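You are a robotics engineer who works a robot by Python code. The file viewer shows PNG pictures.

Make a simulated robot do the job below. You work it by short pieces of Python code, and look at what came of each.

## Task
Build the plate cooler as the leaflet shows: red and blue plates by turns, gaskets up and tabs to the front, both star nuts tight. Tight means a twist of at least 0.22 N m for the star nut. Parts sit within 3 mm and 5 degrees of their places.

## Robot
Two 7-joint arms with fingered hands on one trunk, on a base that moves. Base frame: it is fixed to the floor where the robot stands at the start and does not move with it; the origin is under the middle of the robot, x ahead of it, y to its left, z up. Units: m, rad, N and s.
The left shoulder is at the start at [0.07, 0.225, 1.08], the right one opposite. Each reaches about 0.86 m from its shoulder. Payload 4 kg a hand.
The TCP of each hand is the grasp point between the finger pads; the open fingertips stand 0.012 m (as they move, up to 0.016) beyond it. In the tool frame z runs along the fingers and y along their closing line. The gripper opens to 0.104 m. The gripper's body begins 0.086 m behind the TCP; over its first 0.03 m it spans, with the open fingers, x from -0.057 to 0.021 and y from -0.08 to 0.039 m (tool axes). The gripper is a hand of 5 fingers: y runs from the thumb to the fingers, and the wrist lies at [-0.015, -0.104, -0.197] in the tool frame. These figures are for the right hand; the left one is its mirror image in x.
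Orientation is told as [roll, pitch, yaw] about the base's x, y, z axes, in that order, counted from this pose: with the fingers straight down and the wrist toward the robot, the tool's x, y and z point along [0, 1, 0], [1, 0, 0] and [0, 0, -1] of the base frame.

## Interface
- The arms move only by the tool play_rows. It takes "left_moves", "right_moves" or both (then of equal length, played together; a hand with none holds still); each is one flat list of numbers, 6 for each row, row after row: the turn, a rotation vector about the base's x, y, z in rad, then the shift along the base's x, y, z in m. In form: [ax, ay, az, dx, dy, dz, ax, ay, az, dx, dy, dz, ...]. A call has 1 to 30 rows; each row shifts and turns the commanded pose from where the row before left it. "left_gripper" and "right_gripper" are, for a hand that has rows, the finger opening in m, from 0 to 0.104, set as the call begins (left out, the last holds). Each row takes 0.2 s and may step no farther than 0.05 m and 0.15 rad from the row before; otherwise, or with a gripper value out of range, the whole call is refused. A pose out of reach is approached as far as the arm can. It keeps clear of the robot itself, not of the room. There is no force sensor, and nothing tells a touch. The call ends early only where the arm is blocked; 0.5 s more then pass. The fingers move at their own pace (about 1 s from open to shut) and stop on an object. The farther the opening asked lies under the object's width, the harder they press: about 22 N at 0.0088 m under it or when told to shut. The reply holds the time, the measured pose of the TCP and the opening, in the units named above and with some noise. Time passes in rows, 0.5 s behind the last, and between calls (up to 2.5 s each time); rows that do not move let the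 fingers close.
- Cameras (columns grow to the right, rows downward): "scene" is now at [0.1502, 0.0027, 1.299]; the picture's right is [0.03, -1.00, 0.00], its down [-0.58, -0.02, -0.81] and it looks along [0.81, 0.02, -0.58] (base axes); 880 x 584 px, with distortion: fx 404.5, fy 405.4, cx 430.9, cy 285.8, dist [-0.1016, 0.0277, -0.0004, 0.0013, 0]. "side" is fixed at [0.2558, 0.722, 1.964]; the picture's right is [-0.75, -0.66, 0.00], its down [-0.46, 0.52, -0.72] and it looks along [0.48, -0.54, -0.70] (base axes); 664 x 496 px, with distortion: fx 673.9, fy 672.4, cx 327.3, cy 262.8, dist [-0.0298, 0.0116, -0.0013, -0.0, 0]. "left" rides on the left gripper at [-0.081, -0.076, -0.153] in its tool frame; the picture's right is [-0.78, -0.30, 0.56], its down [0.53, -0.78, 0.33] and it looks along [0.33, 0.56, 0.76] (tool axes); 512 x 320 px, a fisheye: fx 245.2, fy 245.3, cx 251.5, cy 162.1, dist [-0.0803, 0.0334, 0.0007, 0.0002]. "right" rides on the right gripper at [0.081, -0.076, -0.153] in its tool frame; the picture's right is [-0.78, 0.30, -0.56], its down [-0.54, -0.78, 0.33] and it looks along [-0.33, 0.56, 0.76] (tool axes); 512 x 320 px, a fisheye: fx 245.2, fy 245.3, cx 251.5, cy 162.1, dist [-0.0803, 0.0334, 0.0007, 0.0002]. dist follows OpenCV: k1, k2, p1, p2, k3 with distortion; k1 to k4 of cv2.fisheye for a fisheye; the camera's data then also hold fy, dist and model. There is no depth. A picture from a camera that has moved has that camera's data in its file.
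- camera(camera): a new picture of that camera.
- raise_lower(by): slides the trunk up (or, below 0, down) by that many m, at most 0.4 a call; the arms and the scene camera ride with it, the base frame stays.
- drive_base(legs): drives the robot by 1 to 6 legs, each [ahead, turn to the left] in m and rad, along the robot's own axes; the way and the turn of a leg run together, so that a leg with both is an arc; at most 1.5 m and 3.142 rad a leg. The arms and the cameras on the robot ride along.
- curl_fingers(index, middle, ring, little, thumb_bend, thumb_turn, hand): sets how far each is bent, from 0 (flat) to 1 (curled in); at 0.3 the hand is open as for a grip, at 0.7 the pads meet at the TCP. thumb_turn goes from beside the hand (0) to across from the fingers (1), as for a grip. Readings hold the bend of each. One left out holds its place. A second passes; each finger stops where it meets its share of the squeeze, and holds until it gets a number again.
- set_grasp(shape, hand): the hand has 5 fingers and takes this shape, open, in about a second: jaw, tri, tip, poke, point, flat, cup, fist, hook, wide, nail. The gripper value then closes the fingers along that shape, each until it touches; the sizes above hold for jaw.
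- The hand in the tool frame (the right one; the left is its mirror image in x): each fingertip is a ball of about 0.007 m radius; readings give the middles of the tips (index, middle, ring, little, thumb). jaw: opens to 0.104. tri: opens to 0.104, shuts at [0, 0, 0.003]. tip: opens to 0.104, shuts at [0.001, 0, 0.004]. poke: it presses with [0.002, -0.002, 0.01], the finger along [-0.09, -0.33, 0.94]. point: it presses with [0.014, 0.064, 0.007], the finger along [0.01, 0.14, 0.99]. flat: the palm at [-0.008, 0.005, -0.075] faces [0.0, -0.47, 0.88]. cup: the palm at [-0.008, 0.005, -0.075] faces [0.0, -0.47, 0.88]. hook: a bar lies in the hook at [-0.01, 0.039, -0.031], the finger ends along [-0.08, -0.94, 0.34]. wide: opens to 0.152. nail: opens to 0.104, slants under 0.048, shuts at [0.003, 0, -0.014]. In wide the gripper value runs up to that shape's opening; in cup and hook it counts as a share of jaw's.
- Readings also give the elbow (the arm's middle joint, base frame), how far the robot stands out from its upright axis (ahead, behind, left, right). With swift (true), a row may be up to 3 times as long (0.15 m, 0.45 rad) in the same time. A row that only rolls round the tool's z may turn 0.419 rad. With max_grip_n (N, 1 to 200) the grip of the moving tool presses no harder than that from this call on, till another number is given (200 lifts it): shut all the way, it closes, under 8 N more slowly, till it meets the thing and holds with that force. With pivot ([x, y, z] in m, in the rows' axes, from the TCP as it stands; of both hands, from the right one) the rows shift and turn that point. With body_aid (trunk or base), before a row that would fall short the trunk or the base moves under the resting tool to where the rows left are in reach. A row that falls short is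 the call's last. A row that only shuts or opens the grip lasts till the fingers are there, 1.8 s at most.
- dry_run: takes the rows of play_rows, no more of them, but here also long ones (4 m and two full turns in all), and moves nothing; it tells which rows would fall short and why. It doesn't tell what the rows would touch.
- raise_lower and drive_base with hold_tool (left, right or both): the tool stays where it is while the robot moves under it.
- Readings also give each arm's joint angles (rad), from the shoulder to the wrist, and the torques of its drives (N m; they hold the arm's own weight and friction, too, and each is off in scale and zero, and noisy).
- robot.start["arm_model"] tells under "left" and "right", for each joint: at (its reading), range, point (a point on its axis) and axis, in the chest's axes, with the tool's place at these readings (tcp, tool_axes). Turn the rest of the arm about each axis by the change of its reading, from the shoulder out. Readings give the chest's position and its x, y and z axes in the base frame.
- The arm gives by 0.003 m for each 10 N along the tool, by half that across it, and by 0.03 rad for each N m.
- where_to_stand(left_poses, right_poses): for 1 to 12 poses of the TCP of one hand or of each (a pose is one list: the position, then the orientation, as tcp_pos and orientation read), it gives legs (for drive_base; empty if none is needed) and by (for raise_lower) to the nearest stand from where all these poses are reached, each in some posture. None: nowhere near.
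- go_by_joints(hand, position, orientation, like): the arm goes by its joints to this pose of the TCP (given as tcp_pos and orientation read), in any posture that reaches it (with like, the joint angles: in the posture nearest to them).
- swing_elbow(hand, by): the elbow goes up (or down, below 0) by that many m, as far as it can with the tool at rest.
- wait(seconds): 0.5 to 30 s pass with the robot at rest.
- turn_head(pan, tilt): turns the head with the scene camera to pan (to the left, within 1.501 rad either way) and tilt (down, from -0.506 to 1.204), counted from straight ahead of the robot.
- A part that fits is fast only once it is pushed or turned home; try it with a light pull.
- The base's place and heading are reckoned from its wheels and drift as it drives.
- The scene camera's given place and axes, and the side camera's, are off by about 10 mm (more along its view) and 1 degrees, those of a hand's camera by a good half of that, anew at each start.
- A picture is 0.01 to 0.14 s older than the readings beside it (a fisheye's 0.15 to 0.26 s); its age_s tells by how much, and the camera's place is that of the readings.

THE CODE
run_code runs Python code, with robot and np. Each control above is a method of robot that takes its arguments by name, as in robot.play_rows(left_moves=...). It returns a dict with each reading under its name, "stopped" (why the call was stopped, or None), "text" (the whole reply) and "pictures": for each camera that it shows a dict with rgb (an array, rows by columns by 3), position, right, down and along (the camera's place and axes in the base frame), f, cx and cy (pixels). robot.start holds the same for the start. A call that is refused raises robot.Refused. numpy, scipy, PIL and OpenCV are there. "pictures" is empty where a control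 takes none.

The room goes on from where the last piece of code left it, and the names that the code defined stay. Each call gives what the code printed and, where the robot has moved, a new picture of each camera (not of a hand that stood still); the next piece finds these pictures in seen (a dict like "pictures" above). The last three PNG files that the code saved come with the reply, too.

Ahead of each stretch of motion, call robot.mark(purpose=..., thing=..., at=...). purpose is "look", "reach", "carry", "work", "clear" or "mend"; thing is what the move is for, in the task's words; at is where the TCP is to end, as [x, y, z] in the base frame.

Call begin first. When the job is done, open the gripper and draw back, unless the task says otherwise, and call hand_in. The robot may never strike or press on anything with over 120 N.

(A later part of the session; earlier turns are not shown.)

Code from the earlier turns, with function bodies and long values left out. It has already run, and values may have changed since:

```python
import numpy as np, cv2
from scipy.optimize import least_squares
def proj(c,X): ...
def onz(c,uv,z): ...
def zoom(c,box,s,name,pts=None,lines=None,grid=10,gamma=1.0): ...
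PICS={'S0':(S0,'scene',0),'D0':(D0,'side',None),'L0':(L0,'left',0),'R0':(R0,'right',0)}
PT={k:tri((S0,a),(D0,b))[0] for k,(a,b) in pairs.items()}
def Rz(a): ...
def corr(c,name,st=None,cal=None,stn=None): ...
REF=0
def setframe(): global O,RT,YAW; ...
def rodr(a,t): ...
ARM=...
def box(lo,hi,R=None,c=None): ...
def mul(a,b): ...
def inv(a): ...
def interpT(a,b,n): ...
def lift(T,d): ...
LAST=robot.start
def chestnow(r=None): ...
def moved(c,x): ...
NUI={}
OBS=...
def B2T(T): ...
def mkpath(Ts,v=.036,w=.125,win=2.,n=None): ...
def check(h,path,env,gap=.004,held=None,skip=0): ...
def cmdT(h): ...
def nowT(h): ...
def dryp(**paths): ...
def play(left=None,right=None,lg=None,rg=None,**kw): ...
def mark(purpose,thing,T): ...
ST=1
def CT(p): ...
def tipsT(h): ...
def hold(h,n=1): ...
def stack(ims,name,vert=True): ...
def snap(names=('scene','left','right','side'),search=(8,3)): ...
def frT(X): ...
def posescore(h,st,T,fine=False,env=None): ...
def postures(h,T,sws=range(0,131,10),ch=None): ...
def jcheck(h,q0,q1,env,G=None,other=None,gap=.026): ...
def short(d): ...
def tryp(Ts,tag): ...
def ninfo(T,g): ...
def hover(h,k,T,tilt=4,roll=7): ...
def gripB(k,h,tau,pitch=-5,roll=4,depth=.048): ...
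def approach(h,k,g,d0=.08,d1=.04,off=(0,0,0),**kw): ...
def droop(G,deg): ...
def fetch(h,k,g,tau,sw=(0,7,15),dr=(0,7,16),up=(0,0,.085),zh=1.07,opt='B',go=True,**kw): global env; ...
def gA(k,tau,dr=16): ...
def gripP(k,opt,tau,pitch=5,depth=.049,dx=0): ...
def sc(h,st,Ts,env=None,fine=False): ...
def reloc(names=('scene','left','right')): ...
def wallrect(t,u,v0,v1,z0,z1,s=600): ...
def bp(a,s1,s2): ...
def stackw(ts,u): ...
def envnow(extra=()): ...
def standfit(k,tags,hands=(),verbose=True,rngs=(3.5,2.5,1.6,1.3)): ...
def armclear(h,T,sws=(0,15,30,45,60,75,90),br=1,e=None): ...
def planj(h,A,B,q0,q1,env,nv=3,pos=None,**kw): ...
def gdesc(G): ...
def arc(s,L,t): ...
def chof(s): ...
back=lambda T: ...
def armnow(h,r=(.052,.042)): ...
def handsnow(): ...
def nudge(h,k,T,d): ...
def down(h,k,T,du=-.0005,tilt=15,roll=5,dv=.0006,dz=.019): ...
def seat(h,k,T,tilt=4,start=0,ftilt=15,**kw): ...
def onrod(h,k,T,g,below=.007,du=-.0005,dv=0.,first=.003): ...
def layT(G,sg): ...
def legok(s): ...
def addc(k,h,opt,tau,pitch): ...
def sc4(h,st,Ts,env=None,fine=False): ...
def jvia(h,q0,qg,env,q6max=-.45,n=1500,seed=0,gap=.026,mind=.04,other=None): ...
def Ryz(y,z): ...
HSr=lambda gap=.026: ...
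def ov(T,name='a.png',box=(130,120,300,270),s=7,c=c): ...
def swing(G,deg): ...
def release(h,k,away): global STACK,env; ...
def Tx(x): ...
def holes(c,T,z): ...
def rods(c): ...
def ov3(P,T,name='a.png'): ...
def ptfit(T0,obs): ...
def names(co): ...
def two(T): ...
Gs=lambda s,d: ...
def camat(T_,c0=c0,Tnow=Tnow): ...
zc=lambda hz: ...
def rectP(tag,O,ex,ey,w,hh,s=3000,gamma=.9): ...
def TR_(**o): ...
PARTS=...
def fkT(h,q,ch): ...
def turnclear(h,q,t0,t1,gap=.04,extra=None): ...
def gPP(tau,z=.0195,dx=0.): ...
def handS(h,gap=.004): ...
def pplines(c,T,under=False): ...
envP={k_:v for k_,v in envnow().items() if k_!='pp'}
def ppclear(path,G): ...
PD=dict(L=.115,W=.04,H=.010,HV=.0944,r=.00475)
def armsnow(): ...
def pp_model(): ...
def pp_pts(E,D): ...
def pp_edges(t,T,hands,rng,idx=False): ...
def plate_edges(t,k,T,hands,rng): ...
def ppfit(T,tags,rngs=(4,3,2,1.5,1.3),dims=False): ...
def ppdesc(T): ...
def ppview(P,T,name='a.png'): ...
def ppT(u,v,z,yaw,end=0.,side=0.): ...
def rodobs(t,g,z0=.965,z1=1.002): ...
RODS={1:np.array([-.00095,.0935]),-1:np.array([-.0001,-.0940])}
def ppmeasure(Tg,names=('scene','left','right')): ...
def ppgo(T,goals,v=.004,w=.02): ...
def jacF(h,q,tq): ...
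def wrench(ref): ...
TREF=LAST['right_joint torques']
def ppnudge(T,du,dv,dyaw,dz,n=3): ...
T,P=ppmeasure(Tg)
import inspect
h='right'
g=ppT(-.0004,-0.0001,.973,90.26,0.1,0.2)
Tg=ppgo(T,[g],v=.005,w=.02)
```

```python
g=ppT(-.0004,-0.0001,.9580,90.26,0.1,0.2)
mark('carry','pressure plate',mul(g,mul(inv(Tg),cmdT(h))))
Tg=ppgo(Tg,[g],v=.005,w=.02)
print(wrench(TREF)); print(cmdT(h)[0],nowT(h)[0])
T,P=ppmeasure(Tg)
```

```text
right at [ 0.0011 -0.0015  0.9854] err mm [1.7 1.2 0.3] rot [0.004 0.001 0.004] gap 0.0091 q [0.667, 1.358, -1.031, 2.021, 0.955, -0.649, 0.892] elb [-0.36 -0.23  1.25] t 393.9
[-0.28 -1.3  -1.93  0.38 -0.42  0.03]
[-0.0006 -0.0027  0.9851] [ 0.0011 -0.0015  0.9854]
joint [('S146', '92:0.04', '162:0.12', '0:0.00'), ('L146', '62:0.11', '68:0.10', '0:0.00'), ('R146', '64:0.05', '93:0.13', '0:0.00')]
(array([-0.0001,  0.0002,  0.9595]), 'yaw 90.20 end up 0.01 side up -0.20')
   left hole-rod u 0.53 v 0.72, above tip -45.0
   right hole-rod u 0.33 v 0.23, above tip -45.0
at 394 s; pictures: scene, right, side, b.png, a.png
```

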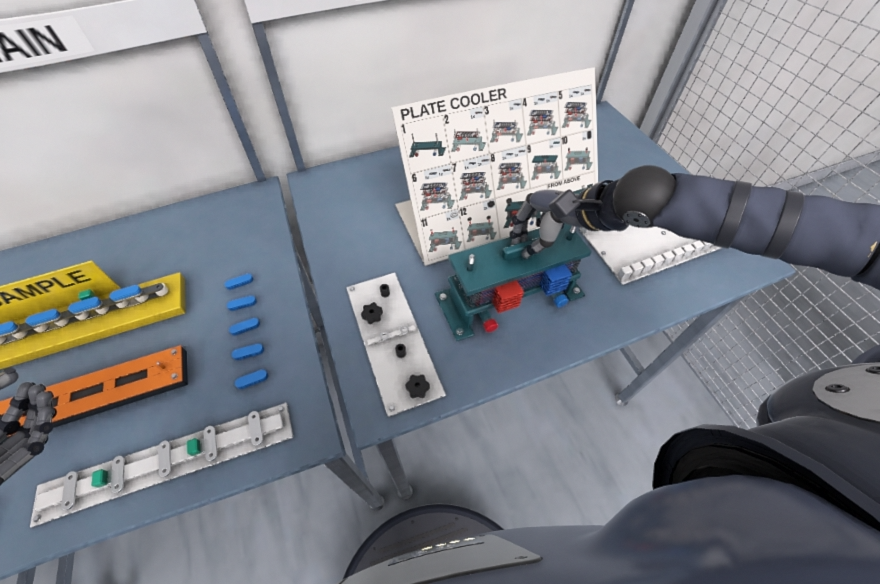

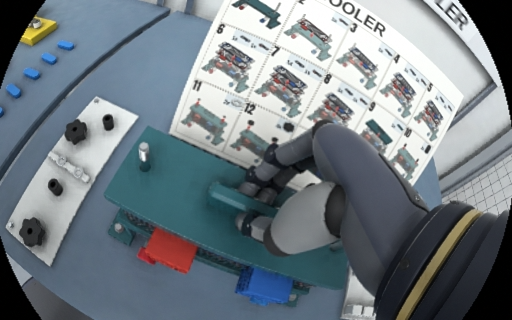

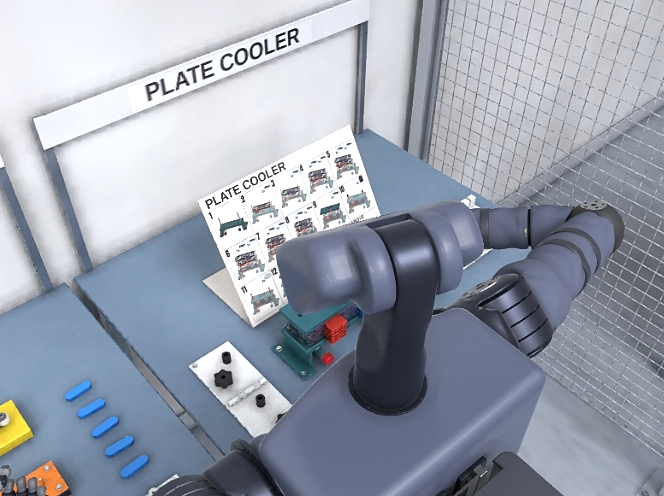

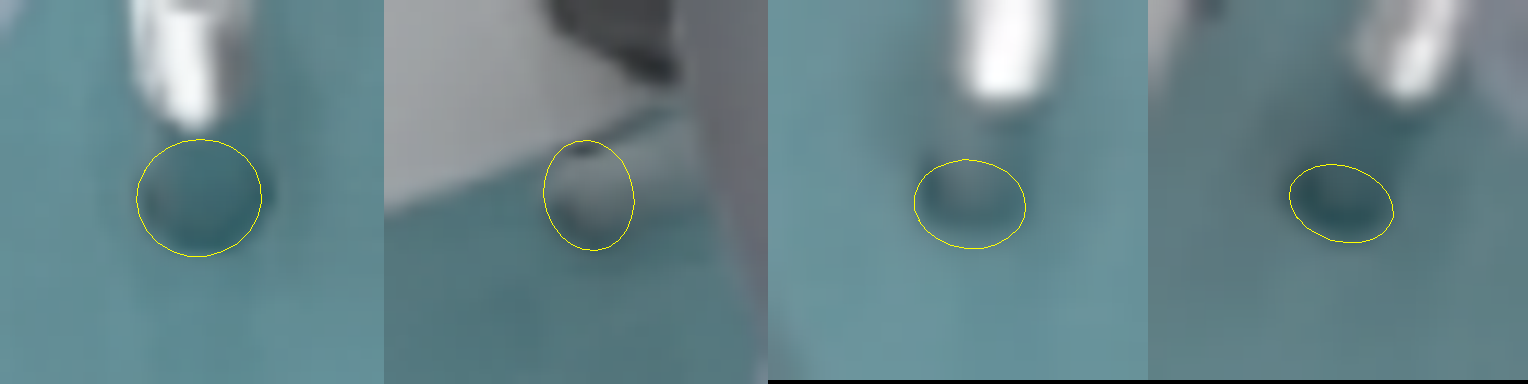

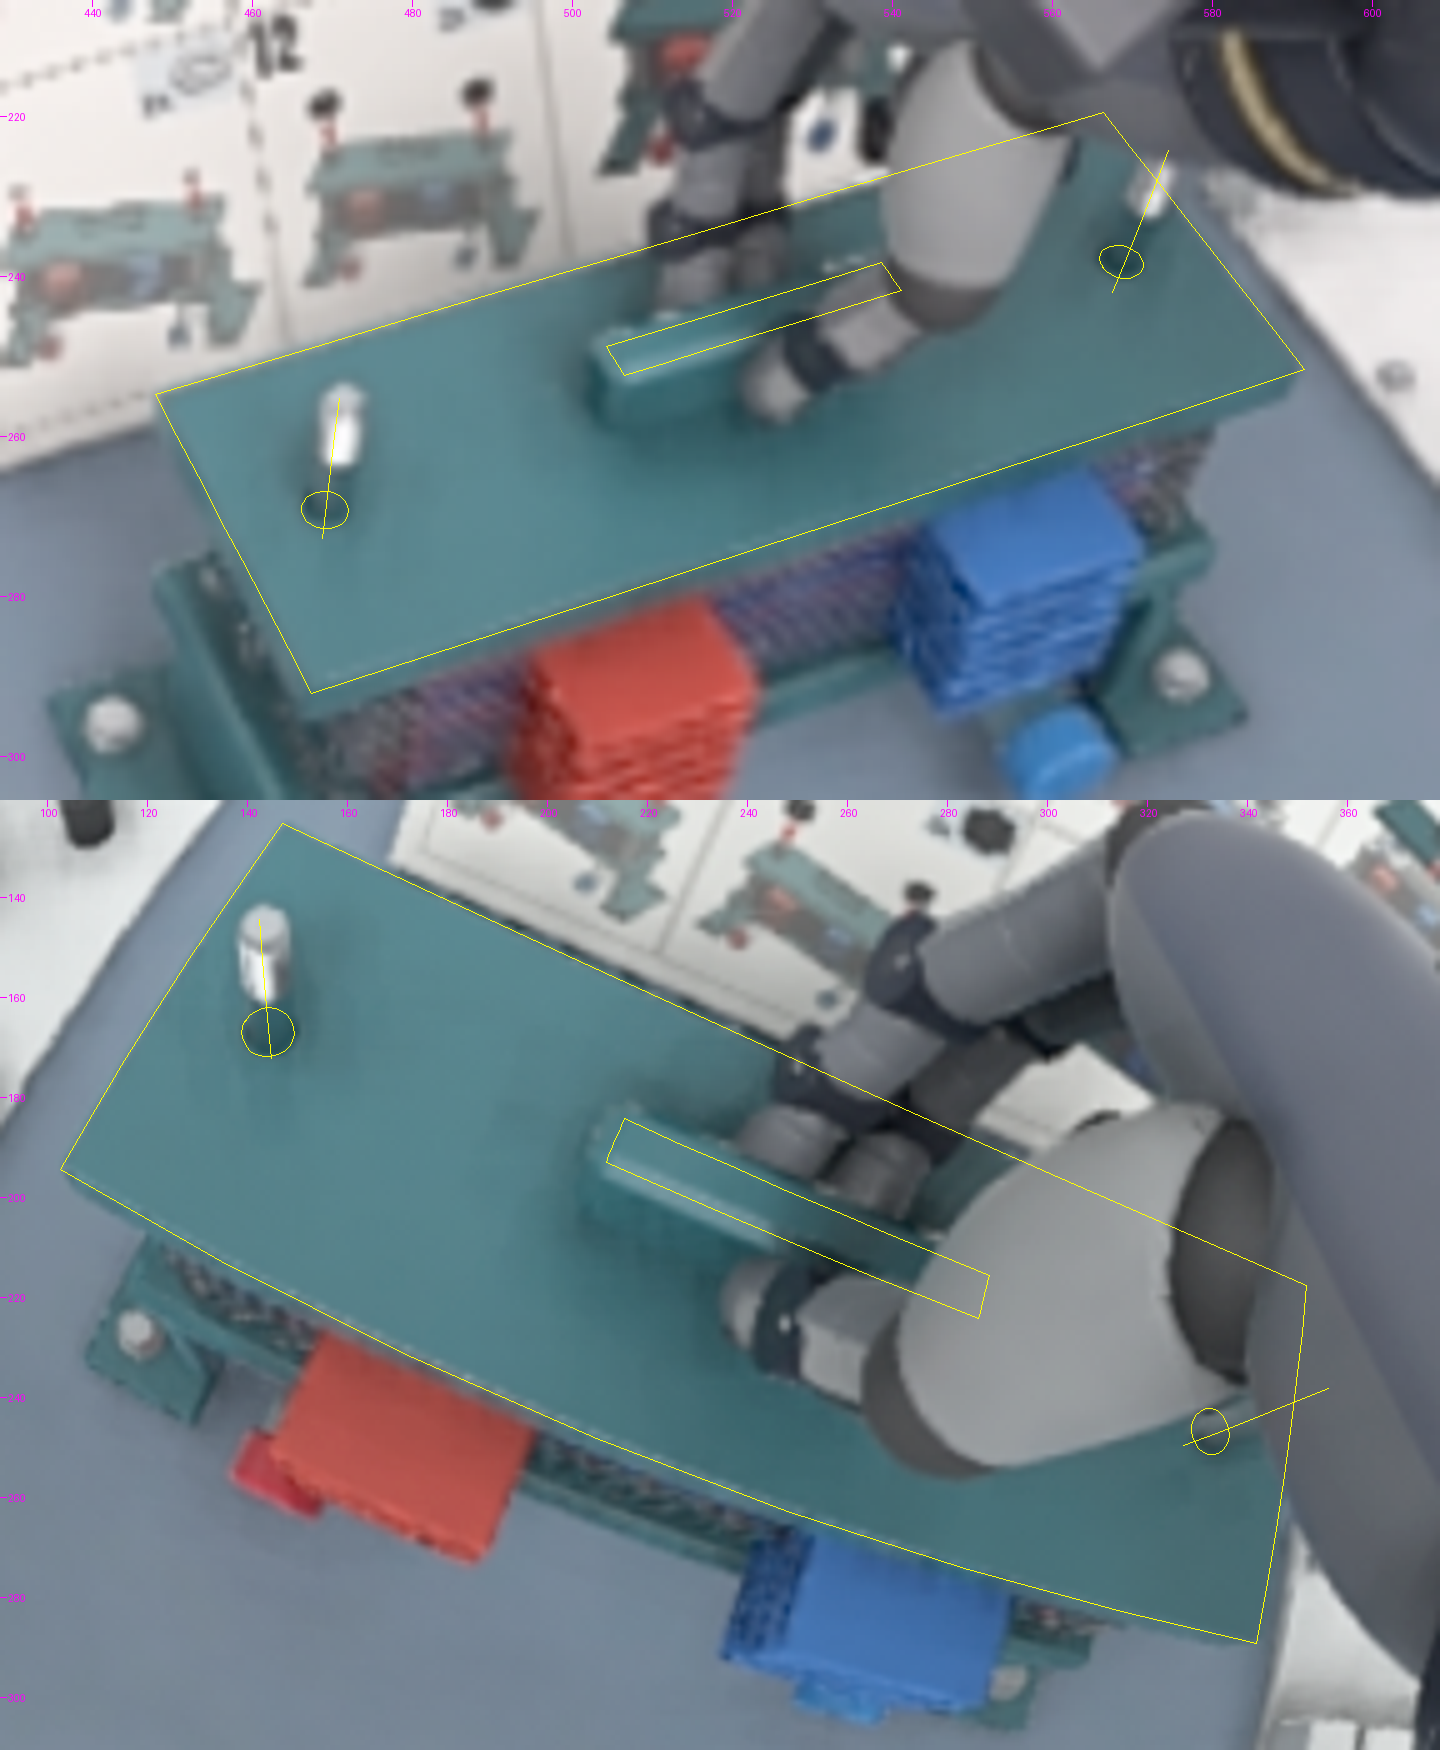

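```python
def down(p,psi,tilt=0.,lean=0.):
    R=Ryz([np.cos(np.radians(psi)),np.sin(np.radians(psi)),0],[0,0,-1]);R=R@rodr(np.array([1.,0,0]),np.radians(tilt))@rodr(np.array([0,1.,0]),np.radians(lean));return np.array(p,float),R
pts={'sF':PARTS['sF']+[0,0,-.005],'sN':PARTS['sN']+[0,0,-.005],'w1':PARTS['w1']+[0,0,.002],'nF':PARTS['nF'],'nN':PARTS['nN'],'rodL':[*RODS[1],1.0],'rodR':[*RODS[-1],1.0]}
for k,p in pts.items():
    print(k,' '.join('%d:%.2f/%.2f'%(psi,*np.max(posescore(h,ST,down(p,psi)),1)) for psi in range(-60,181,20)))
print(ST)
for k in('sF','sN','rodL','rodR'):
  for psi in(0,45):
    print(k,psi);postures(h,down(pts[k],psi),range(20,111,30))
```

```text
Traceback (most recent call last):
  File "code268", line 5, in <module>
    print(k,' '.join('%d:%.2f/%.2f'%(psi,*np.max(posescore(h,ST,down(p,psi)),1)) for psi in range(-60,181,20)))
            ~~~~~~~~^^^^^^^^^^^^^^^^^^^^^^^^^^^^^^^^^^^^^^^^^^^^^^^^^^^^^^^^^^^^^^^^^^^^^^^^^^^^^^^^^^^^^^^^^^
  File "code268", line 5, in <genexpr>
    print(k,' '.join('%d:%.2f/%.2f'%(psi,*np.max(posescore(h,ST,down(p,psi)),1)) for psi in range(-60,181,20)))
                                                 ~~~~~~~~~^^^^^^^^^^^^^^^^^^
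  File "code39", line 12, in posescore
    ch=(np.array([st[0],st[1],st[3]]),Rz(st[2]));r=ikall(h,*mul(inv(ch),T),SW2)
                  ~~^^^
TypeError: 'int' object is not subscriptable
at 394 s; pictures: none, as the robot has not moved
```

```python
chT=B2T(chestnow());STN=np.array([chT[0][0],chT[0][1],np.arctan2(chT[1][1,0],chT[1][0,0]),chT[0][2]]);print(STN)
for k,p in pts.items():
    print(k,' '.join('%d:%.2f/%.2f'%(psi,*np.max(posescore(h,STN,down(p,psi)),1)) for psi in range(-60,181,20)))
for k in('sF','sN','rodL','rodR'):
  for psi in(0,45):
    print(k,psi);postures(h,down(pts[k],psi),range(20,111,30))
print([ (ARM[h][k]) for k in ARM[h] if k in('range','rng','lim')], list(ARM[h].keys()))
```

```text
[-0.4767  0.3201 -0.0368  1.3067]
sF -60:0.41/0.41 -40:0.37/0.55 -20:0.26/0.73 0:0.21/0.88 20:0.30/0.95 40:0.40/0.97 60:0.57/0.96 80:0.89/0.89 100:0.63/0.63 120:0.27/0.27 140:-1.00/-1.00 160:-1.00/-1.00 180:-1.00/-1.00
sN -60:0.20/0.20 -40:0.30/0.30 -20:0.16/0.47 0:0.01/0.53 20:-0.01/0.53 40:0.22/0.57 60:0.39/0.66 80:0.68/0.78 100:0.92/0.92 120:0.95/0.95 140:0.76/0.76 160:0.61/0.61 180:0.45/0.45
w1 -60:0.26/0.26 -40:0.34/0.36 -20:0.20/0.53 0:0.07/0.67 20:0.07/0.66 40:0.28/0.71 60:0.40/0.80 80:0.70/0.94 100:0.94/0.94 120:0.83/0.83 140:0.70/0.70 160:0.55/0.55 180:0.38/0.38
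nF -60:0.31/0.31 -40:0.38/0.43 -20:0.24/0.61 0:0.17/0.79 20:0.20/0.81 40:0.43/0.87 60:0.43/0.96 80:0.71/0.92 100:0.83/0.83 120:0.70/0.70 140:0.40/0.40 160:0.17/0.17 180:0.04/0.04
nN -60:0.10/0.10 -40:0.17/0.17 -20:0.12/0.30 0:0.01/0.33 20:-0.16/0.32 40:0.08/0.35 60:0.33/0.42 80:0.52/0.52 100:0.64/0.64 120:0.75/0.75 140:0.82/0.81 160:0.73/0.73 180:0.55/0.55
rodL -60:0.19/0.19 -40:0.37/0.37 -20:0.33/0.33 0:0.32/0.32 20:0.37/0.37 40:0.25/0.47 60:0.40/0.60 80:0.75/0.75 100:0.87/0.80 120:0.72/0.64 140:0.52/0.52 160:0.34/0.34 180:0.21/0.21
rodR -60:0.52/0.52 -40:0.44/0.47 -20:0.46/0.47 0:0.54/0.54 20:0.34/0.65 40:0.50/0.80 60:0.96/0.90 80:0.83/0.73 100:0.60/0.59 120:0.45/0.45 140:0.29/0.29 160:0.18/0.18 180:0.12/0.12
sF 0
Traceback (most recent call last):
  File "code269", line 6, in <module>
    print(k,psi);postures(h,down(pts[k],psi),range(20,111,30))
                 ~~~~~~~~^^^^^^^^^^^^^^^^^^^^^^^^^^^^^^^^^^^^^
  File "code62", line 3, in postures
    ch=B2T(chestnow()) if ch is None else ch;Q,M,E,W=ikall(h,*mul(inv(ch),T),np.radians(list(sws)))
       ~~~^^^^^^^^^^^^
IndexError: index 10 is out of bounds for axis 0 with size 4
at 394 s; pictures: none, as the robot has not moved
```

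```python
STATION=STN.copy()
import types
for n,f in list(globals().items()):
    if isinstance(f,types.FunctionType):
        def names(c):
            s=set(c.co_names)
            for k in c.co_consts:
                if isinstance(k,types.CodeType): s|=names(k)
            return s
        nm=names(f.__code__)
        for g_ in('STN','pts','chT','down','g','k'):
            if g_ in nm and g_ in('STN','chT','pts'): print(n,g_,f.__code__.co_filename,f.__code__.co_firstlineno)
import dis
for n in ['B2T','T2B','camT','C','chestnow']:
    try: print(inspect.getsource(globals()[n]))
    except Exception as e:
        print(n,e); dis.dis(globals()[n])
print(ST)
```

```text
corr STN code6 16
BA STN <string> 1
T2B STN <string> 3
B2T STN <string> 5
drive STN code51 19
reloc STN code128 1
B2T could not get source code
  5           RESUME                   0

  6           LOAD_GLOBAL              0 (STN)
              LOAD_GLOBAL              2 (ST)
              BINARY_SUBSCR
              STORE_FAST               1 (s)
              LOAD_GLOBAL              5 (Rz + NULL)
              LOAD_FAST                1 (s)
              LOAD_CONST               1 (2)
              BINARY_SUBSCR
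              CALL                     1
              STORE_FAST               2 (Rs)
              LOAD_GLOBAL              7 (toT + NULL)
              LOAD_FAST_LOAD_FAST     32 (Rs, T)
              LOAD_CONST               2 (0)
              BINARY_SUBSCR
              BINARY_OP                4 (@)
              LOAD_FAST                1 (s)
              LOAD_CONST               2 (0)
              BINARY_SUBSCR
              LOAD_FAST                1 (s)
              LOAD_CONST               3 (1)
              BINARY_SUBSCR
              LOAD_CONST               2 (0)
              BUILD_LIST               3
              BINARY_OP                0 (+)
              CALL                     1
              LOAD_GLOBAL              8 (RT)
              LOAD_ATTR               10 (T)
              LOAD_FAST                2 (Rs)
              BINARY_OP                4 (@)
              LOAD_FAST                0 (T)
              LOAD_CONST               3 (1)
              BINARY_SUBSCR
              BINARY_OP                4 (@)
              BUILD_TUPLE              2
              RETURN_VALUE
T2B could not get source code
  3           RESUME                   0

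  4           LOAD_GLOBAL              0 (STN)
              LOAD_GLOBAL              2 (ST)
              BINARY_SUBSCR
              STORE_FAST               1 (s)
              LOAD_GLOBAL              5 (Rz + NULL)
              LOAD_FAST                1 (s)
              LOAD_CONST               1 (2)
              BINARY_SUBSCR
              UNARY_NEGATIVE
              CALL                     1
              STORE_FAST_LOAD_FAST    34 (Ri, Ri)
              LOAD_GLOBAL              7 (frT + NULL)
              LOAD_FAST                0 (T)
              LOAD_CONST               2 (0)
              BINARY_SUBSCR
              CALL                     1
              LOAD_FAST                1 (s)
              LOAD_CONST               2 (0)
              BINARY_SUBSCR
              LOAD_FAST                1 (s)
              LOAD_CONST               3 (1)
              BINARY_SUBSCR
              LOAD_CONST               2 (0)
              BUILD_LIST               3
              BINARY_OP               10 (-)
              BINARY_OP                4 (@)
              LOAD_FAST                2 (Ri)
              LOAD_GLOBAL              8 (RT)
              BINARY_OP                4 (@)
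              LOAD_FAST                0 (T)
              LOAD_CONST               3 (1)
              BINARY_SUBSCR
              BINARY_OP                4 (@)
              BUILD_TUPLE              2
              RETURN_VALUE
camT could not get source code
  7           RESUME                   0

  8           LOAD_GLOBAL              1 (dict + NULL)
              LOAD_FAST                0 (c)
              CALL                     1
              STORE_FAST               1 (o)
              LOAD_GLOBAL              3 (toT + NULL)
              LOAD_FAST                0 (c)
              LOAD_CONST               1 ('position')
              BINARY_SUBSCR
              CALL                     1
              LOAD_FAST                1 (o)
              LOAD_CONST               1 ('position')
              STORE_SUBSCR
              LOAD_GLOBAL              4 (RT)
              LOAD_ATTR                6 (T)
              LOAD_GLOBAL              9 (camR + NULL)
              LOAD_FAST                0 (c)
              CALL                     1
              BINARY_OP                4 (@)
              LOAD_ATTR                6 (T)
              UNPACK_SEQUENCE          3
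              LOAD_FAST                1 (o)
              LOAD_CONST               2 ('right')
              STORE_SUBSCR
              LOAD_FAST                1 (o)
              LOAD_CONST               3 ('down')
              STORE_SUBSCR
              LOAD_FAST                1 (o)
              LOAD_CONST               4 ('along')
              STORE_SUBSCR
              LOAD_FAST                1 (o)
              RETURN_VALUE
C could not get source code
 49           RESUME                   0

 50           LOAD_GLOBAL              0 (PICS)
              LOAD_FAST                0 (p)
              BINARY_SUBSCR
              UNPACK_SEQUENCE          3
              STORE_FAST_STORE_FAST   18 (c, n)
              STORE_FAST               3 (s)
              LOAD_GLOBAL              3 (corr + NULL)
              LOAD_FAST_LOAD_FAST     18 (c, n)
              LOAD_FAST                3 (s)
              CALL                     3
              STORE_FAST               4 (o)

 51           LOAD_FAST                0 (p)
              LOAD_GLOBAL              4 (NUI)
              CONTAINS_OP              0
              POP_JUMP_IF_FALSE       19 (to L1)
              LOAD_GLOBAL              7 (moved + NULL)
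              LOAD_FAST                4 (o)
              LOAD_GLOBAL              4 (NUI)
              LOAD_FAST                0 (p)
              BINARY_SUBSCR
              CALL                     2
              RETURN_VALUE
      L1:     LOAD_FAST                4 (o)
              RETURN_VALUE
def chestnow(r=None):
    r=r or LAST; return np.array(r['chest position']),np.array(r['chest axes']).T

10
at 394 s; pictures: none, as the robot has not moved
```

```python
cp,cR=chestnow();Rs=RT@chT[1]@cR.T;th=np.arctan2(Rs[1,0],Rs[0,0]);s_=frT(chT[0])-Rz(th)@cp
print(th,s_)
STN={10:np.array([s_[0],s_[1],th])}
print(nowT(h)[0],B2T(chestnow())[0],chT[0])
c=CT('S146');print(proj(c,T[0]+T[1]@np.array([PD['HV'],0,PD['H']])), proj(CT('R146'),T[0]+T[1]@np.array([PD['HV'],0,PD['H']])))
import os;print([f for f in os.listdir('.') if not f.endswith('.png')])
```

```text
-0.009715855645849108 [ 0.0019  0.0012 -0.    ]
[ 0.0011 -0.0015  0.9854] [-0.4767  0.3201  1.3067] [-0.4767  0.3201  1.3067]
[[469.3678 269.0634]] [[144.4566 166.9745]]
['now.json', '.link', 'lib3.py', '.new', 'lib4.py', '.mark', 'lib8.py', '.shown', 'lib2b.py', 'lib6.py', 'lib2.py', 'printed.txt', 'lib5.py', 'lib7.py', 'pics', 'lib1.py']
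at 394 s; pictures: none, as the robot has not moved
```

```python
print(envP.keys());print({k:envP[k] for k in list(envP)[:2]})
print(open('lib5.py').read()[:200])
import re
src={}
for f in ['lib1.py','lib2.py','lib2b.py','lib3.py','lib4.py','lib5.py','lib6.py','lib7.py','lib8.py']:
    s=open(f).read()
    for m in re.finditer(r'^def (\w+)\(.*?(?=^\S|\Z)',s,re.S|re.M): src[m.group(1)]=m.group(0)
for n in['play','mkpath','mark','check','clear','dryp','box','rep','occl','findedges','upd','mkenv','jointfit2']: print(src.get(n,n+' ?'))
```

```text
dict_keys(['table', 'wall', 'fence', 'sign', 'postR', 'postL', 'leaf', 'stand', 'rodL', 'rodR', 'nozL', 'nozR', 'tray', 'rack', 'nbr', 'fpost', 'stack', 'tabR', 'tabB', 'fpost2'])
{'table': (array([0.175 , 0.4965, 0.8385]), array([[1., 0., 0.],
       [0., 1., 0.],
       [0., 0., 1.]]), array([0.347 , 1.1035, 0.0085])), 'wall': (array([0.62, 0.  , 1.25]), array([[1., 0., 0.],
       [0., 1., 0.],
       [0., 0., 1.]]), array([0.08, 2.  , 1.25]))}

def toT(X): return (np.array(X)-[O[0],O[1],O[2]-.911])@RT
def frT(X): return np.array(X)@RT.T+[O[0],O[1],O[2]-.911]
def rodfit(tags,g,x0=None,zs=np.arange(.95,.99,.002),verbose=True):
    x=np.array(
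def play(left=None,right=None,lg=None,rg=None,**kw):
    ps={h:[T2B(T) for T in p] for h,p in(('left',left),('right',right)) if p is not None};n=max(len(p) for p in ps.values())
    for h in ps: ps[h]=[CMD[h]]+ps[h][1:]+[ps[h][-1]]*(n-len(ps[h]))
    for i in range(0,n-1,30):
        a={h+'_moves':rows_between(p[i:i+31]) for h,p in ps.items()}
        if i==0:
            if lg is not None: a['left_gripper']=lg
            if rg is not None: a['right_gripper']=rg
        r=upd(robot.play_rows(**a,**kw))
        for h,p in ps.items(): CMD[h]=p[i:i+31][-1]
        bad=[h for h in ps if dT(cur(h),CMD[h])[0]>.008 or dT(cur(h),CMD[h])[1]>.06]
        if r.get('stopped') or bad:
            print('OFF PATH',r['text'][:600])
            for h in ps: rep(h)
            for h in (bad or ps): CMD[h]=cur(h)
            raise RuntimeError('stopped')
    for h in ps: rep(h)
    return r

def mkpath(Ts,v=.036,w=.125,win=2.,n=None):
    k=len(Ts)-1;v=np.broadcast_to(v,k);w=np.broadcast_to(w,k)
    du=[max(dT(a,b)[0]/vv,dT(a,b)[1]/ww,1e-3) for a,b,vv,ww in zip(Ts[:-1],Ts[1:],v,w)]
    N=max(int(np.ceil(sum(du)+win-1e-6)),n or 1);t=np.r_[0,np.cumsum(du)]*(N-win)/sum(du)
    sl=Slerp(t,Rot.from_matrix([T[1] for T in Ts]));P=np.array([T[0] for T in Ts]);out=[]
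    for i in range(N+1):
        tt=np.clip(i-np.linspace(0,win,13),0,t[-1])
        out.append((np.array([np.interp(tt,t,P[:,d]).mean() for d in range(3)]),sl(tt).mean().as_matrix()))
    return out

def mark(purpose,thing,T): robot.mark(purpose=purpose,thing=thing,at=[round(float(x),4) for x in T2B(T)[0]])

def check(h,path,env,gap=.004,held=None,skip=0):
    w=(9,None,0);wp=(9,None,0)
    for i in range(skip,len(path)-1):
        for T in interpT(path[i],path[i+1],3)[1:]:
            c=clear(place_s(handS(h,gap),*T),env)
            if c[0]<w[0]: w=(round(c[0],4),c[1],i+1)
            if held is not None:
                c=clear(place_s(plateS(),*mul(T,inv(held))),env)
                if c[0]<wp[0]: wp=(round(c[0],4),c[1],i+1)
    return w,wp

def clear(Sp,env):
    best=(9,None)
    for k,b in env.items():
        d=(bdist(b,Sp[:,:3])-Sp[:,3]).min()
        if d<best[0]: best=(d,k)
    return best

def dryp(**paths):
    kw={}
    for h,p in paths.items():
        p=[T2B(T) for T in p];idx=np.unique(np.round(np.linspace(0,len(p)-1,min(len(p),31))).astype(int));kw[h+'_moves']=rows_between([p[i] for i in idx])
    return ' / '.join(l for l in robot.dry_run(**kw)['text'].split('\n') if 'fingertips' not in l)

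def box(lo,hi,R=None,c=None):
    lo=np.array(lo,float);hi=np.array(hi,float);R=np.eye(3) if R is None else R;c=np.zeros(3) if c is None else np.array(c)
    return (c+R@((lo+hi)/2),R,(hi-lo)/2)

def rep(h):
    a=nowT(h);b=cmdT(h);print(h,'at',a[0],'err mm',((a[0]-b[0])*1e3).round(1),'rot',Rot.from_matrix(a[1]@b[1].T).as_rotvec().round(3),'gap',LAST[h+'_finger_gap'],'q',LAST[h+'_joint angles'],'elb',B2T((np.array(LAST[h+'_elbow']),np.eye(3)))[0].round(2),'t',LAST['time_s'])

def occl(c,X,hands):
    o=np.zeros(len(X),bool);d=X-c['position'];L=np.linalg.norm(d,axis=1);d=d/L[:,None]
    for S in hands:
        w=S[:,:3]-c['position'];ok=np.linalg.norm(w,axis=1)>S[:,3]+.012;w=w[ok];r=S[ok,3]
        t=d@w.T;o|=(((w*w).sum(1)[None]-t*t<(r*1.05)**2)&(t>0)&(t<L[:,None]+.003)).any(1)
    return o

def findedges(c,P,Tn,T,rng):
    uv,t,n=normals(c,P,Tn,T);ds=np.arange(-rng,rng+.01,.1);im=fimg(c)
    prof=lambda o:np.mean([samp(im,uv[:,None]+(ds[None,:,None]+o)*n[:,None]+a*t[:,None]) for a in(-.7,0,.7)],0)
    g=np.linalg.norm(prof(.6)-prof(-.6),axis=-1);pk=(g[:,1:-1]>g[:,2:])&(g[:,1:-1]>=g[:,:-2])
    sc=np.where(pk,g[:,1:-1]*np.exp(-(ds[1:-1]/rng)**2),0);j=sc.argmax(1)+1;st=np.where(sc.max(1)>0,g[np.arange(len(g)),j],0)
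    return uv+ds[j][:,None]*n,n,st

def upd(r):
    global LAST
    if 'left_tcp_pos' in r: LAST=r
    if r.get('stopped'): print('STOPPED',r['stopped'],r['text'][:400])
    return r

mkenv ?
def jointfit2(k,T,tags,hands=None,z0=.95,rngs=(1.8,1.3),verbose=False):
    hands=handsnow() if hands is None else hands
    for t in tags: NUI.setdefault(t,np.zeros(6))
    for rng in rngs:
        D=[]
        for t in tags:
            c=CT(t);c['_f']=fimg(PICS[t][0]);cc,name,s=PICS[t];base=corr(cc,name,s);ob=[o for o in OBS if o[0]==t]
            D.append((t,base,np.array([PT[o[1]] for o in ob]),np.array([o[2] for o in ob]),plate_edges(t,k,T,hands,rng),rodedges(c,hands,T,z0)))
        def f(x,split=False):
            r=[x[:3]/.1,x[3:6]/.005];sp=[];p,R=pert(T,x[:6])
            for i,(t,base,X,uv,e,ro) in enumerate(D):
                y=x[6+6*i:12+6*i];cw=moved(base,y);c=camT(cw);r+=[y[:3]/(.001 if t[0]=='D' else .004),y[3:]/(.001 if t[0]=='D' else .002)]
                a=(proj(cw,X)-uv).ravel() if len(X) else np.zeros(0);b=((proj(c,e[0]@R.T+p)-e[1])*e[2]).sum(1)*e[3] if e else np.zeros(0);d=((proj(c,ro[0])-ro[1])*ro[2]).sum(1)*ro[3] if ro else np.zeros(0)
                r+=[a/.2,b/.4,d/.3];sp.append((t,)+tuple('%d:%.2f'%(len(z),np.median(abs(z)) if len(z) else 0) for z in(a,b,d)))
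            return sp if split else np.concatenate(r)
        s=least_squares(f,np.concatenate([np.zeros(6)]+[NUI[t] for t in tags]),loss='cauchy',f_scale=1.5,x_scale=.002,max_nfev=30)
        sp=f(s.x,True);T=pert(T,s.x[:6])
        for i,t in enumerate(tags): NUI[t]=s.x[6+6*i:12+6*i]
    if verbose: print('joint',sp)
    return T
at 394 s; pictures: none, as the robot has not moved
```

```python
PPZ=.9698
envS=dict(envP);envS['ppl']=box([-.0405,-.1155,.959],[.0405,.1155,PPZ]);envS['handle']=box([-.007,-.035,PPZ],[.007,.035,.9898])
envS['tray']=box(envP['tray'][0]-envP['tray'][2],[*(envP['tray'][0]+envP['tray'][2])[:2],.849]);print(envP['tray'],envP['rodL'],envP['stand'])
envS['rib']=box([-.0105,.19,.849],[-.0015,.28,.858])
def partboxes(skip=()):
    e={}
    for k,p in PARTS.items():
        if k in skip or k in GONE: continue
        r={'s':.0085,'w':.008,'n':.019}[k[0]];e[k]=box([p[0]-r,p[1]-r,.849],[p[0]+r,p[1]+r,p[2]])
    return e
GONE=set()
def grip_at(p,psi,off=(0,.0017,.003)):
    R=down(p,psi)[1];return np.array(p,float)-R@np.array(off),R
gS=grip_at(PARTS['sN']+[0,0,-.006],70);hov=lift(gS,[0,0,.03])
a=cmdT(h)
path=mkpath([a,lift(a,[0,0,.03]),(np.array([-.022,.09,1.04]),interpT(a,gS,10)[5][1]),(np.array([-.043,.215,1.0]),interpT(a,gS,10)[9][1]),hov],v=[.02,.036,.036,.03],win=2)
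e=dict(envS,**partboxes());e.pop('handle')
print(len(path),check(h,path,e,.03),check(h,path,{'handle':envS['handle']},.03),dryp(right=path+[gS]))
print(check(h,[hov,gS],dict(envS,**partboxes(['sN'])),.03))
print(armclear(h,gS,e=envS))
```

```text
(array([-0.005,  0.24 ,  0.856]), array([[1., 0., 0.],
       [0., 1., 0.],
       [0., 0., 1.]]), array([0.135, 0.05 , 0.016])) (array([0.    , 0.095 , 0.9525]), array([[1., 0., 0.],
       [0., 1., 0.],
       [0., 0., 1.]]), array([0.004 , 0.004 , 0.0525])) (array([0.    , 0.    , 0.8805]), array([[1., 0., 0.],
       [0., 1., 0.],
       [0., 0., 1.]]), array([0.04  , 0.115 , 0.0305]))
19 ((np.float64(0.0046), 'ppl', 1), (9, None, 0)) ((np.float64(0.0065), 'handle', 2), (9, None, 0)) every row is in reach
((np.float64(0.0058), 'w1', 1), (9, None, 0))
[(0, 0.045, 'rodL', 0.36), (15, 0.045, 'rodL', 0.53), (30, 0.045, 'rodL', 0.67), (45, 0.045, 'rodL', 0.71), (60, 0.045, 'rodL', 0.71), (75, 0.045, 'rodL', 0.71), (90, 0.045, 'rodL', 0.71)]
at 394 s; pictures: scene, side
```

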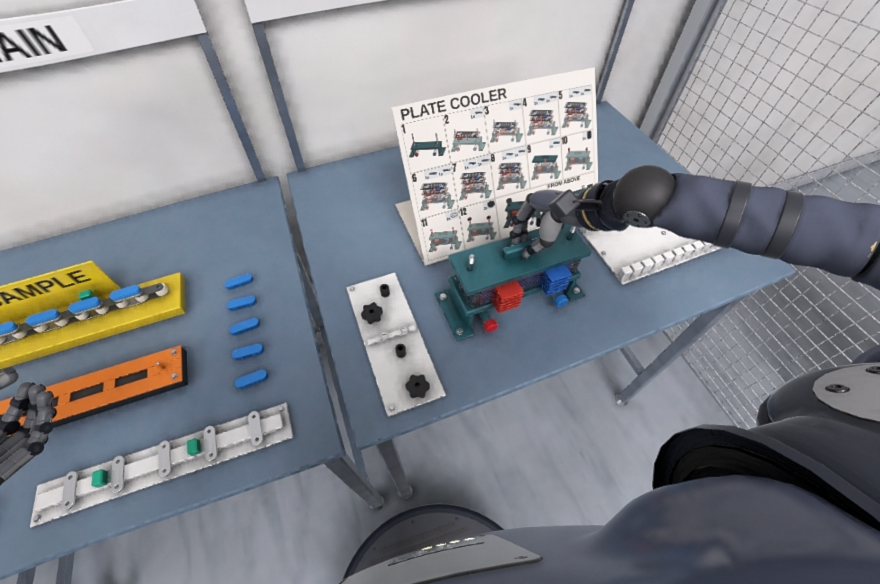

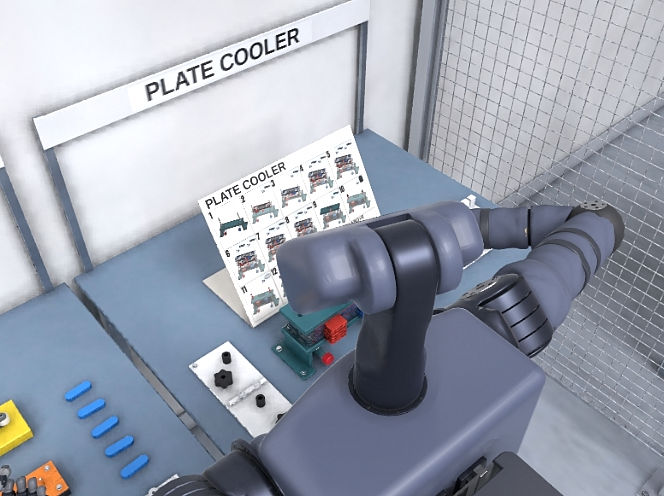

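```python
print(check(h,path,{k:v for k,v in e.items() if k!='ppl'},.03))
mark('clear','pressure plate',lift(a,[0,0,.03]))
play(right=hold(h,2),rg=.03)
mark('reach','sleeve',gS)
play(right=path)
P=snap(('scene','right'))
```

```text
((np.float64(0.0154), 'stack', 1), (9, None, 0))
right at [ 0.0006 -0.0014  0.9853] err mm [1.2 1.3 0.2] rot [ 0.003 -0.001  0.   ] gap 0.0301 q [0.665, 1.358, -1.031, 2.023, 0.949, -0.649, 0.899] elb [-0.36 -0.23  1.24] t 395.6
right at [-0.0424  0.2323  0.8937] err mm [ 1.2  0.2 -2.3] rot [-0.002  0.005  0.004] gap 0.0299 q [0.815, 0.75, -1.312, 1.861, 1.136, -0.831, -0.26] elb [-0.23 -0.13  1.14] t 399.6
Traceback (most recent call last):
  File "code274", line 6, in <module>
    P=snap(('scene','right'))
  File "code26", line 23, in snap
    addpic(tag,c,nm,ST,search=search,quiet=True);cc,M,x=locate(C(tag),(3,),prior=(.004,.002));NUI[tag]=x;print(tag,len(M),x)
    ~~~~~~^^^^^^^^^^^^^^^^^^^^^^^^^^^^^^^^^^^^^^
  File "code6", line 21, in corr
    s=STN[st] if stn is None else stn
      ~~~^^^^
KeyError: 0
at 400 s; pictures: scene, right, side
```

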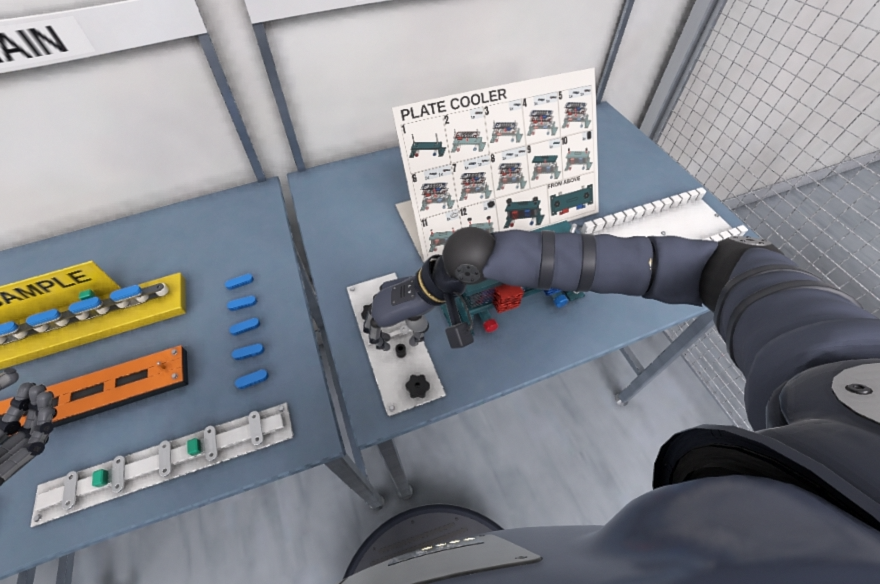

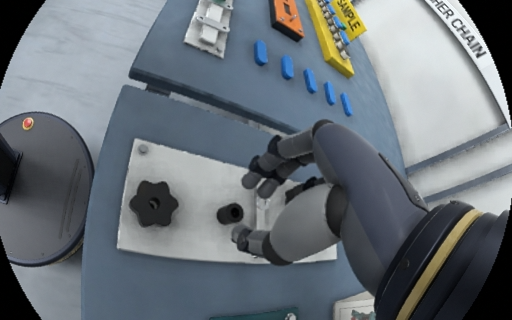

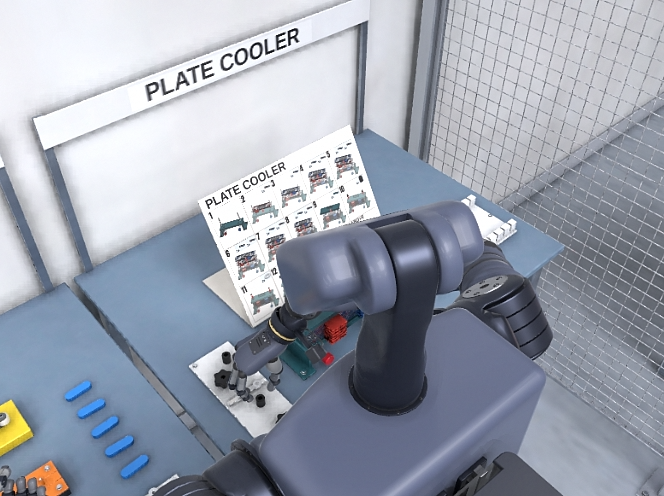

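```python
sts=sorted({v[2] for v in PICS.values() if v[2] is not None})
for s in sts:
    if s==10: continue
    by={}
    for o in OBS:
        if o[0] in PICS and PICS[o[0]][2]==s: by.setdefault(o[0],[]).append(o)
    D=[(t,np.array([PT[o[1]] for o in os_]),np.array([o[2] for o in os_])) for t,os_ in by.items()]
    def f(x):
        r=[]
        for t,X,uv in D:
            c=corr(PICS[t][0],PICS[t][1],s,None,x)
            if t in NUI: c=moved(c,NUI[t])
            r.append((proj(c,X)-uv).ravel())
        return np.concatenate(r)
    r=least_squares(f,np.zeros(3),loss='soft_l1',x_scale=.01);r=least_squares(f,r.x,loss='cauchy',x_scale=.01)
    STN[s]=np.zeros(3) if s==REF else r.x;print(s,r.x.round(5),np.median(abs(r.fun)).round(3))
P=snap(('scene','right','side'))
def ring(X,r,n=32,R=None):
    t=np.linspace(0,2*np.pi,n);q=np.c_[r*np.cos(t),r*np.sin(t),0*t];return np.array(X)+(q if R is None else q@R.T)
def view(tag,X,w,s,L=(),gamma=.6,grid=5):
    c=CT(tag);u=proj(c,X)[0].round().astype(int);return zoom(c,(u[0]-w,u[1]-w,u[0]+w,u[1]+w),s,None,lines=[proj(c,l) for l in L],gamma=gamma,grid=grid)
def slv(X): return [ring(X,.0085),ring(X,.0044),ring(X-[0,0,.02],.0085)]
X=PARTS['sN']
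stack([view(P['right'],X,30,10,slv(X)),view(P['scene'],X,15,20,slv(X)),view(P['side'],X,15,20,slv(X))],'a.png',False)
X=(PARTS['w1']+PARTS['w2'])/2
stack([view(P['right'],X,35,12,[],1.3),view(P['right'],PARTS['nN'],35,12,[],.4)],'b.png',False)
```

```text
0 [ 0.      0.0002 -0.0002] 0.05
1 [ 0.0006 -0.0001  0.0003] 0.046
2 [0.0007 0.0011 0.0024] 0.046
3 [0.0009 0.001  0.0004] 0.043
4 [0.0007 0.0012 0.0003] 0.047
5 [0.0028 0.0022 0.0004] 0.047
6 [0.0019 0.0012 0.0032] 0.041
7 [ 0.0053 -0.0031 -0.0012] 0.054
8 [ 0.0053 -0.0033  0.0014] 0.047
9 [ 0.003  -0.0001 -0.0078] 0.068
S148 48 [ 0.0004  0.0006  0.0003 -0.0004  0.      0.0005]
R148 0 [0. 0. 0. 0. 0. 0.]
at 400 s; pictures: a.png, b.png
```

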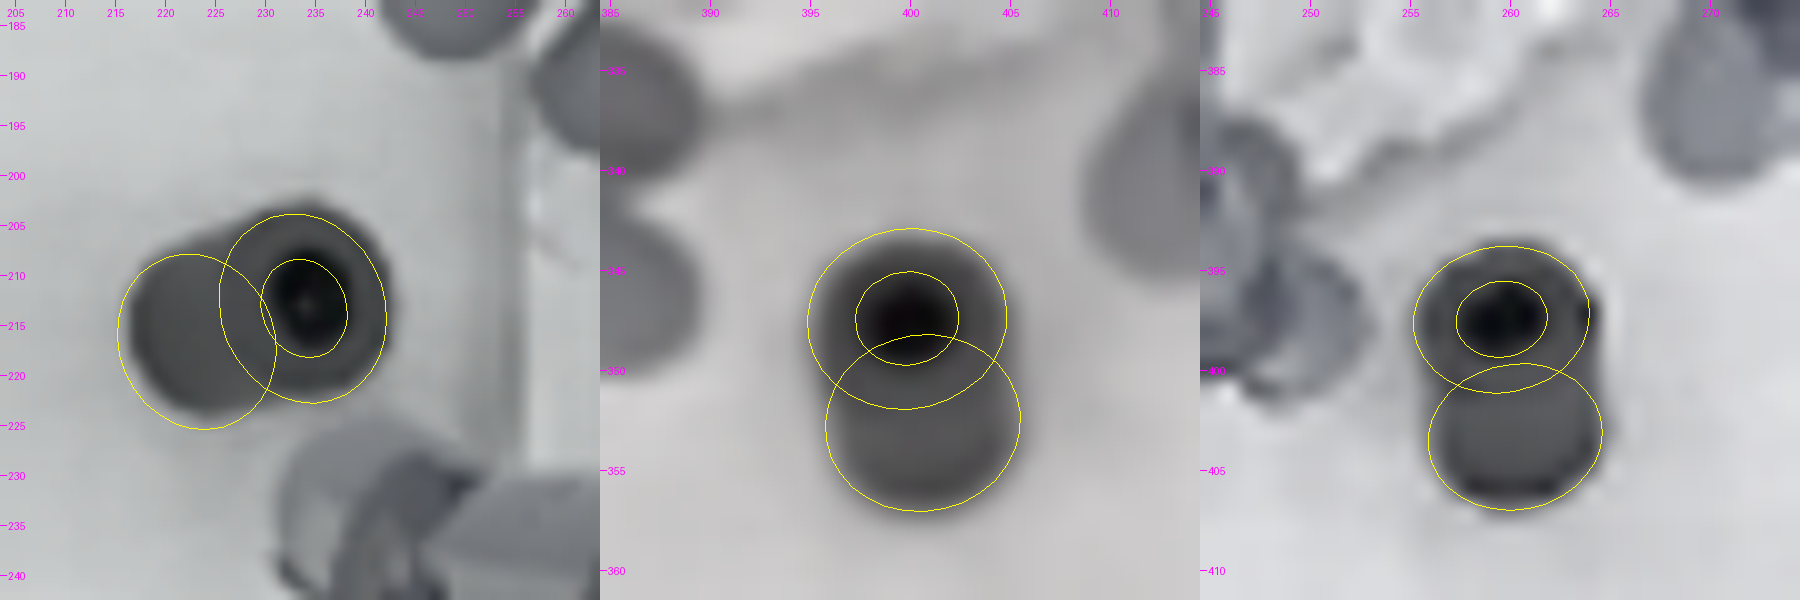

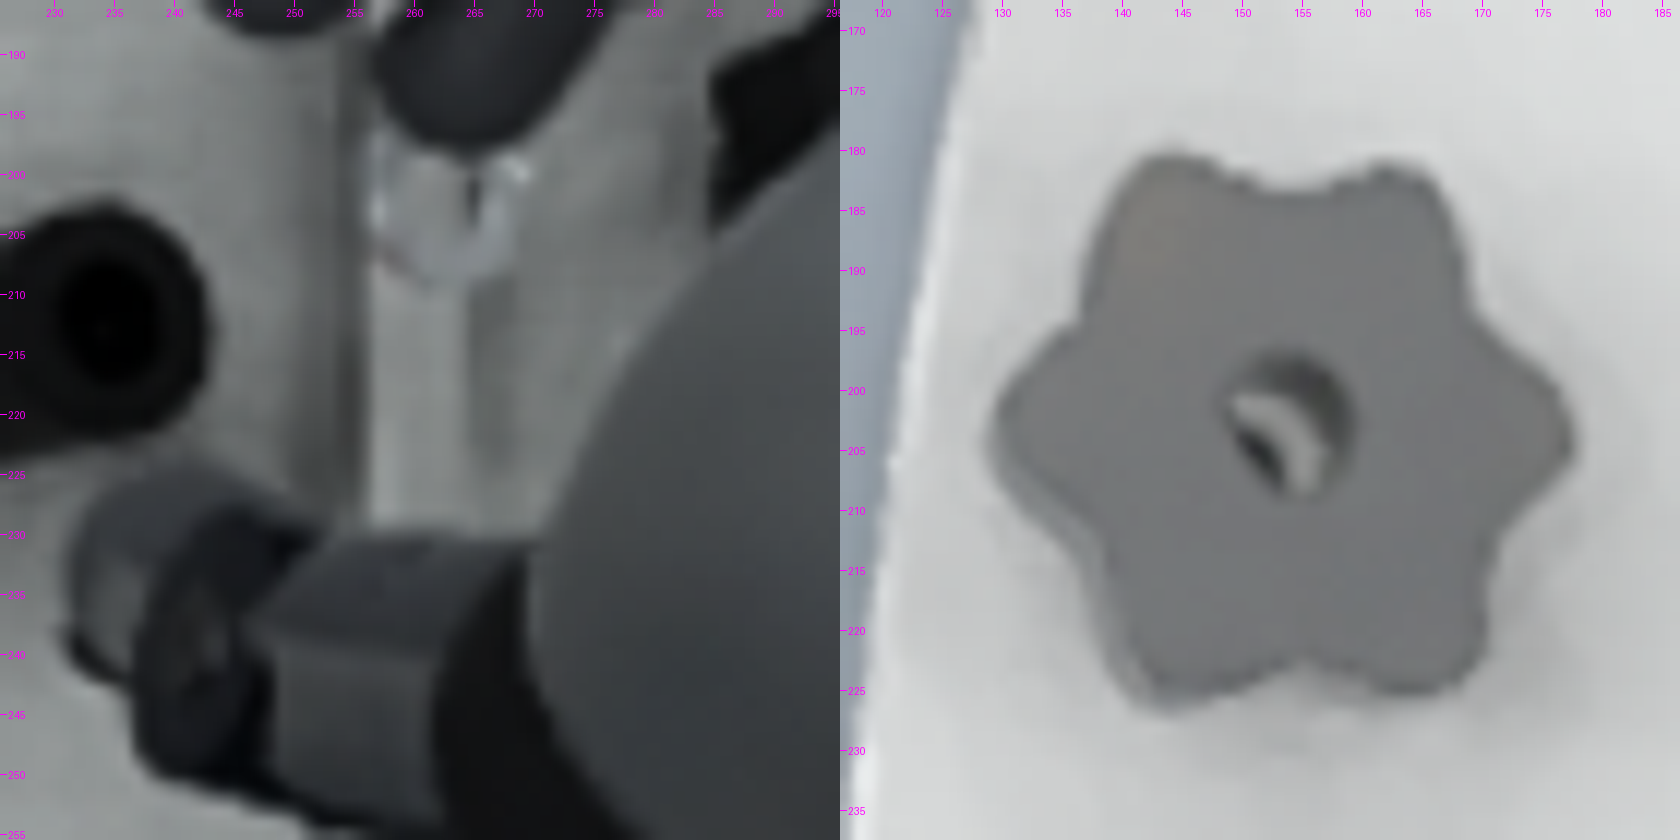

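```python
Xh=onz(CT(P['right']),(234.7,212.0),.869);print(Xh-PARTS['sN'])
X=(Xh+PARTS['sN'])/2
gS=grip_at(X+[-.0005,0,-.0055],70)
mark('reach','sleeve',gS)
play(right=mkpath([cmdT(h),gS],v=.012,win=1))
print(tipsT(h).round(4))
play(right=hold(h,1),rg=0.,max_grip_n=10)
print(tipsT(h).round(4),LAST['right_fingertips'],LAST['right_bend'])
P=snap(('scene','right','side'))
X=PARTS['sN']
stack([view(P['right'],X,30,10,slv(X)),view(P['scene'],X,15,20,slv(X)),view(P['side'],X,15,20,slv(X))],'a.png',False)
```

```text
[0.0007 0.0013 0.    ]
right at [-0.0413  0.2343  0.8652] err mm [ 2.4  1.5 -1.3] rot [0.    0.003 0.003] gap 0.0299 q [0.775, 0.728, -1.328, 1.794, 1.121, -0.778, -0.302] elb [-0.24 -0.12  1.13] t 401.3
[[-0.0425  0.2574  0.8609]
 [-0.0254  0.2524  0.8618]
 [-0.0194  0.2197  0.9205]
 [-0.0099  0.2146  0.9273]
 [-0.0489  0.2132  0.8616]]
right at [-0.0414  0.2345  0.8654] err mm [ 2.4  1.7 -1.1] rot [0.    0.003 0.003] gap 0.0088 q [0.775, 0.726, -1.328, 1.794, 1.121, -0.778, -0.302] elb [-0.24 -0.12  1.13] t 402.6
[[-0.0454  0.2484  0.8619]
 [-0.0296  0.2413  0.8608]
 [-0.0198  0.2195  0.9218]
 [-0.0093  0.2146  0.9287]
 [-0.0457  0.2217  0.8622]] [[0.0085, 0.0117, 0.0035], [-0.0088, 0.0104, 0.0046], [-0.0252, -0.0068, -0.0565], [-0.0367, -0.0079, -0.0634], [-0.0003, -0.0135, 0.0032]] [0.66, 0.68, 0.96, 0.97, 0.66, 1.0]
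S149 49 [ 0.0003  0.0005  0.0002 -0.0002  0.0001  0.0004]
R149 0 [0. 0. 0. 0. 0. 0.]
at 403 s; pictures: scene, right, side, a.png
```

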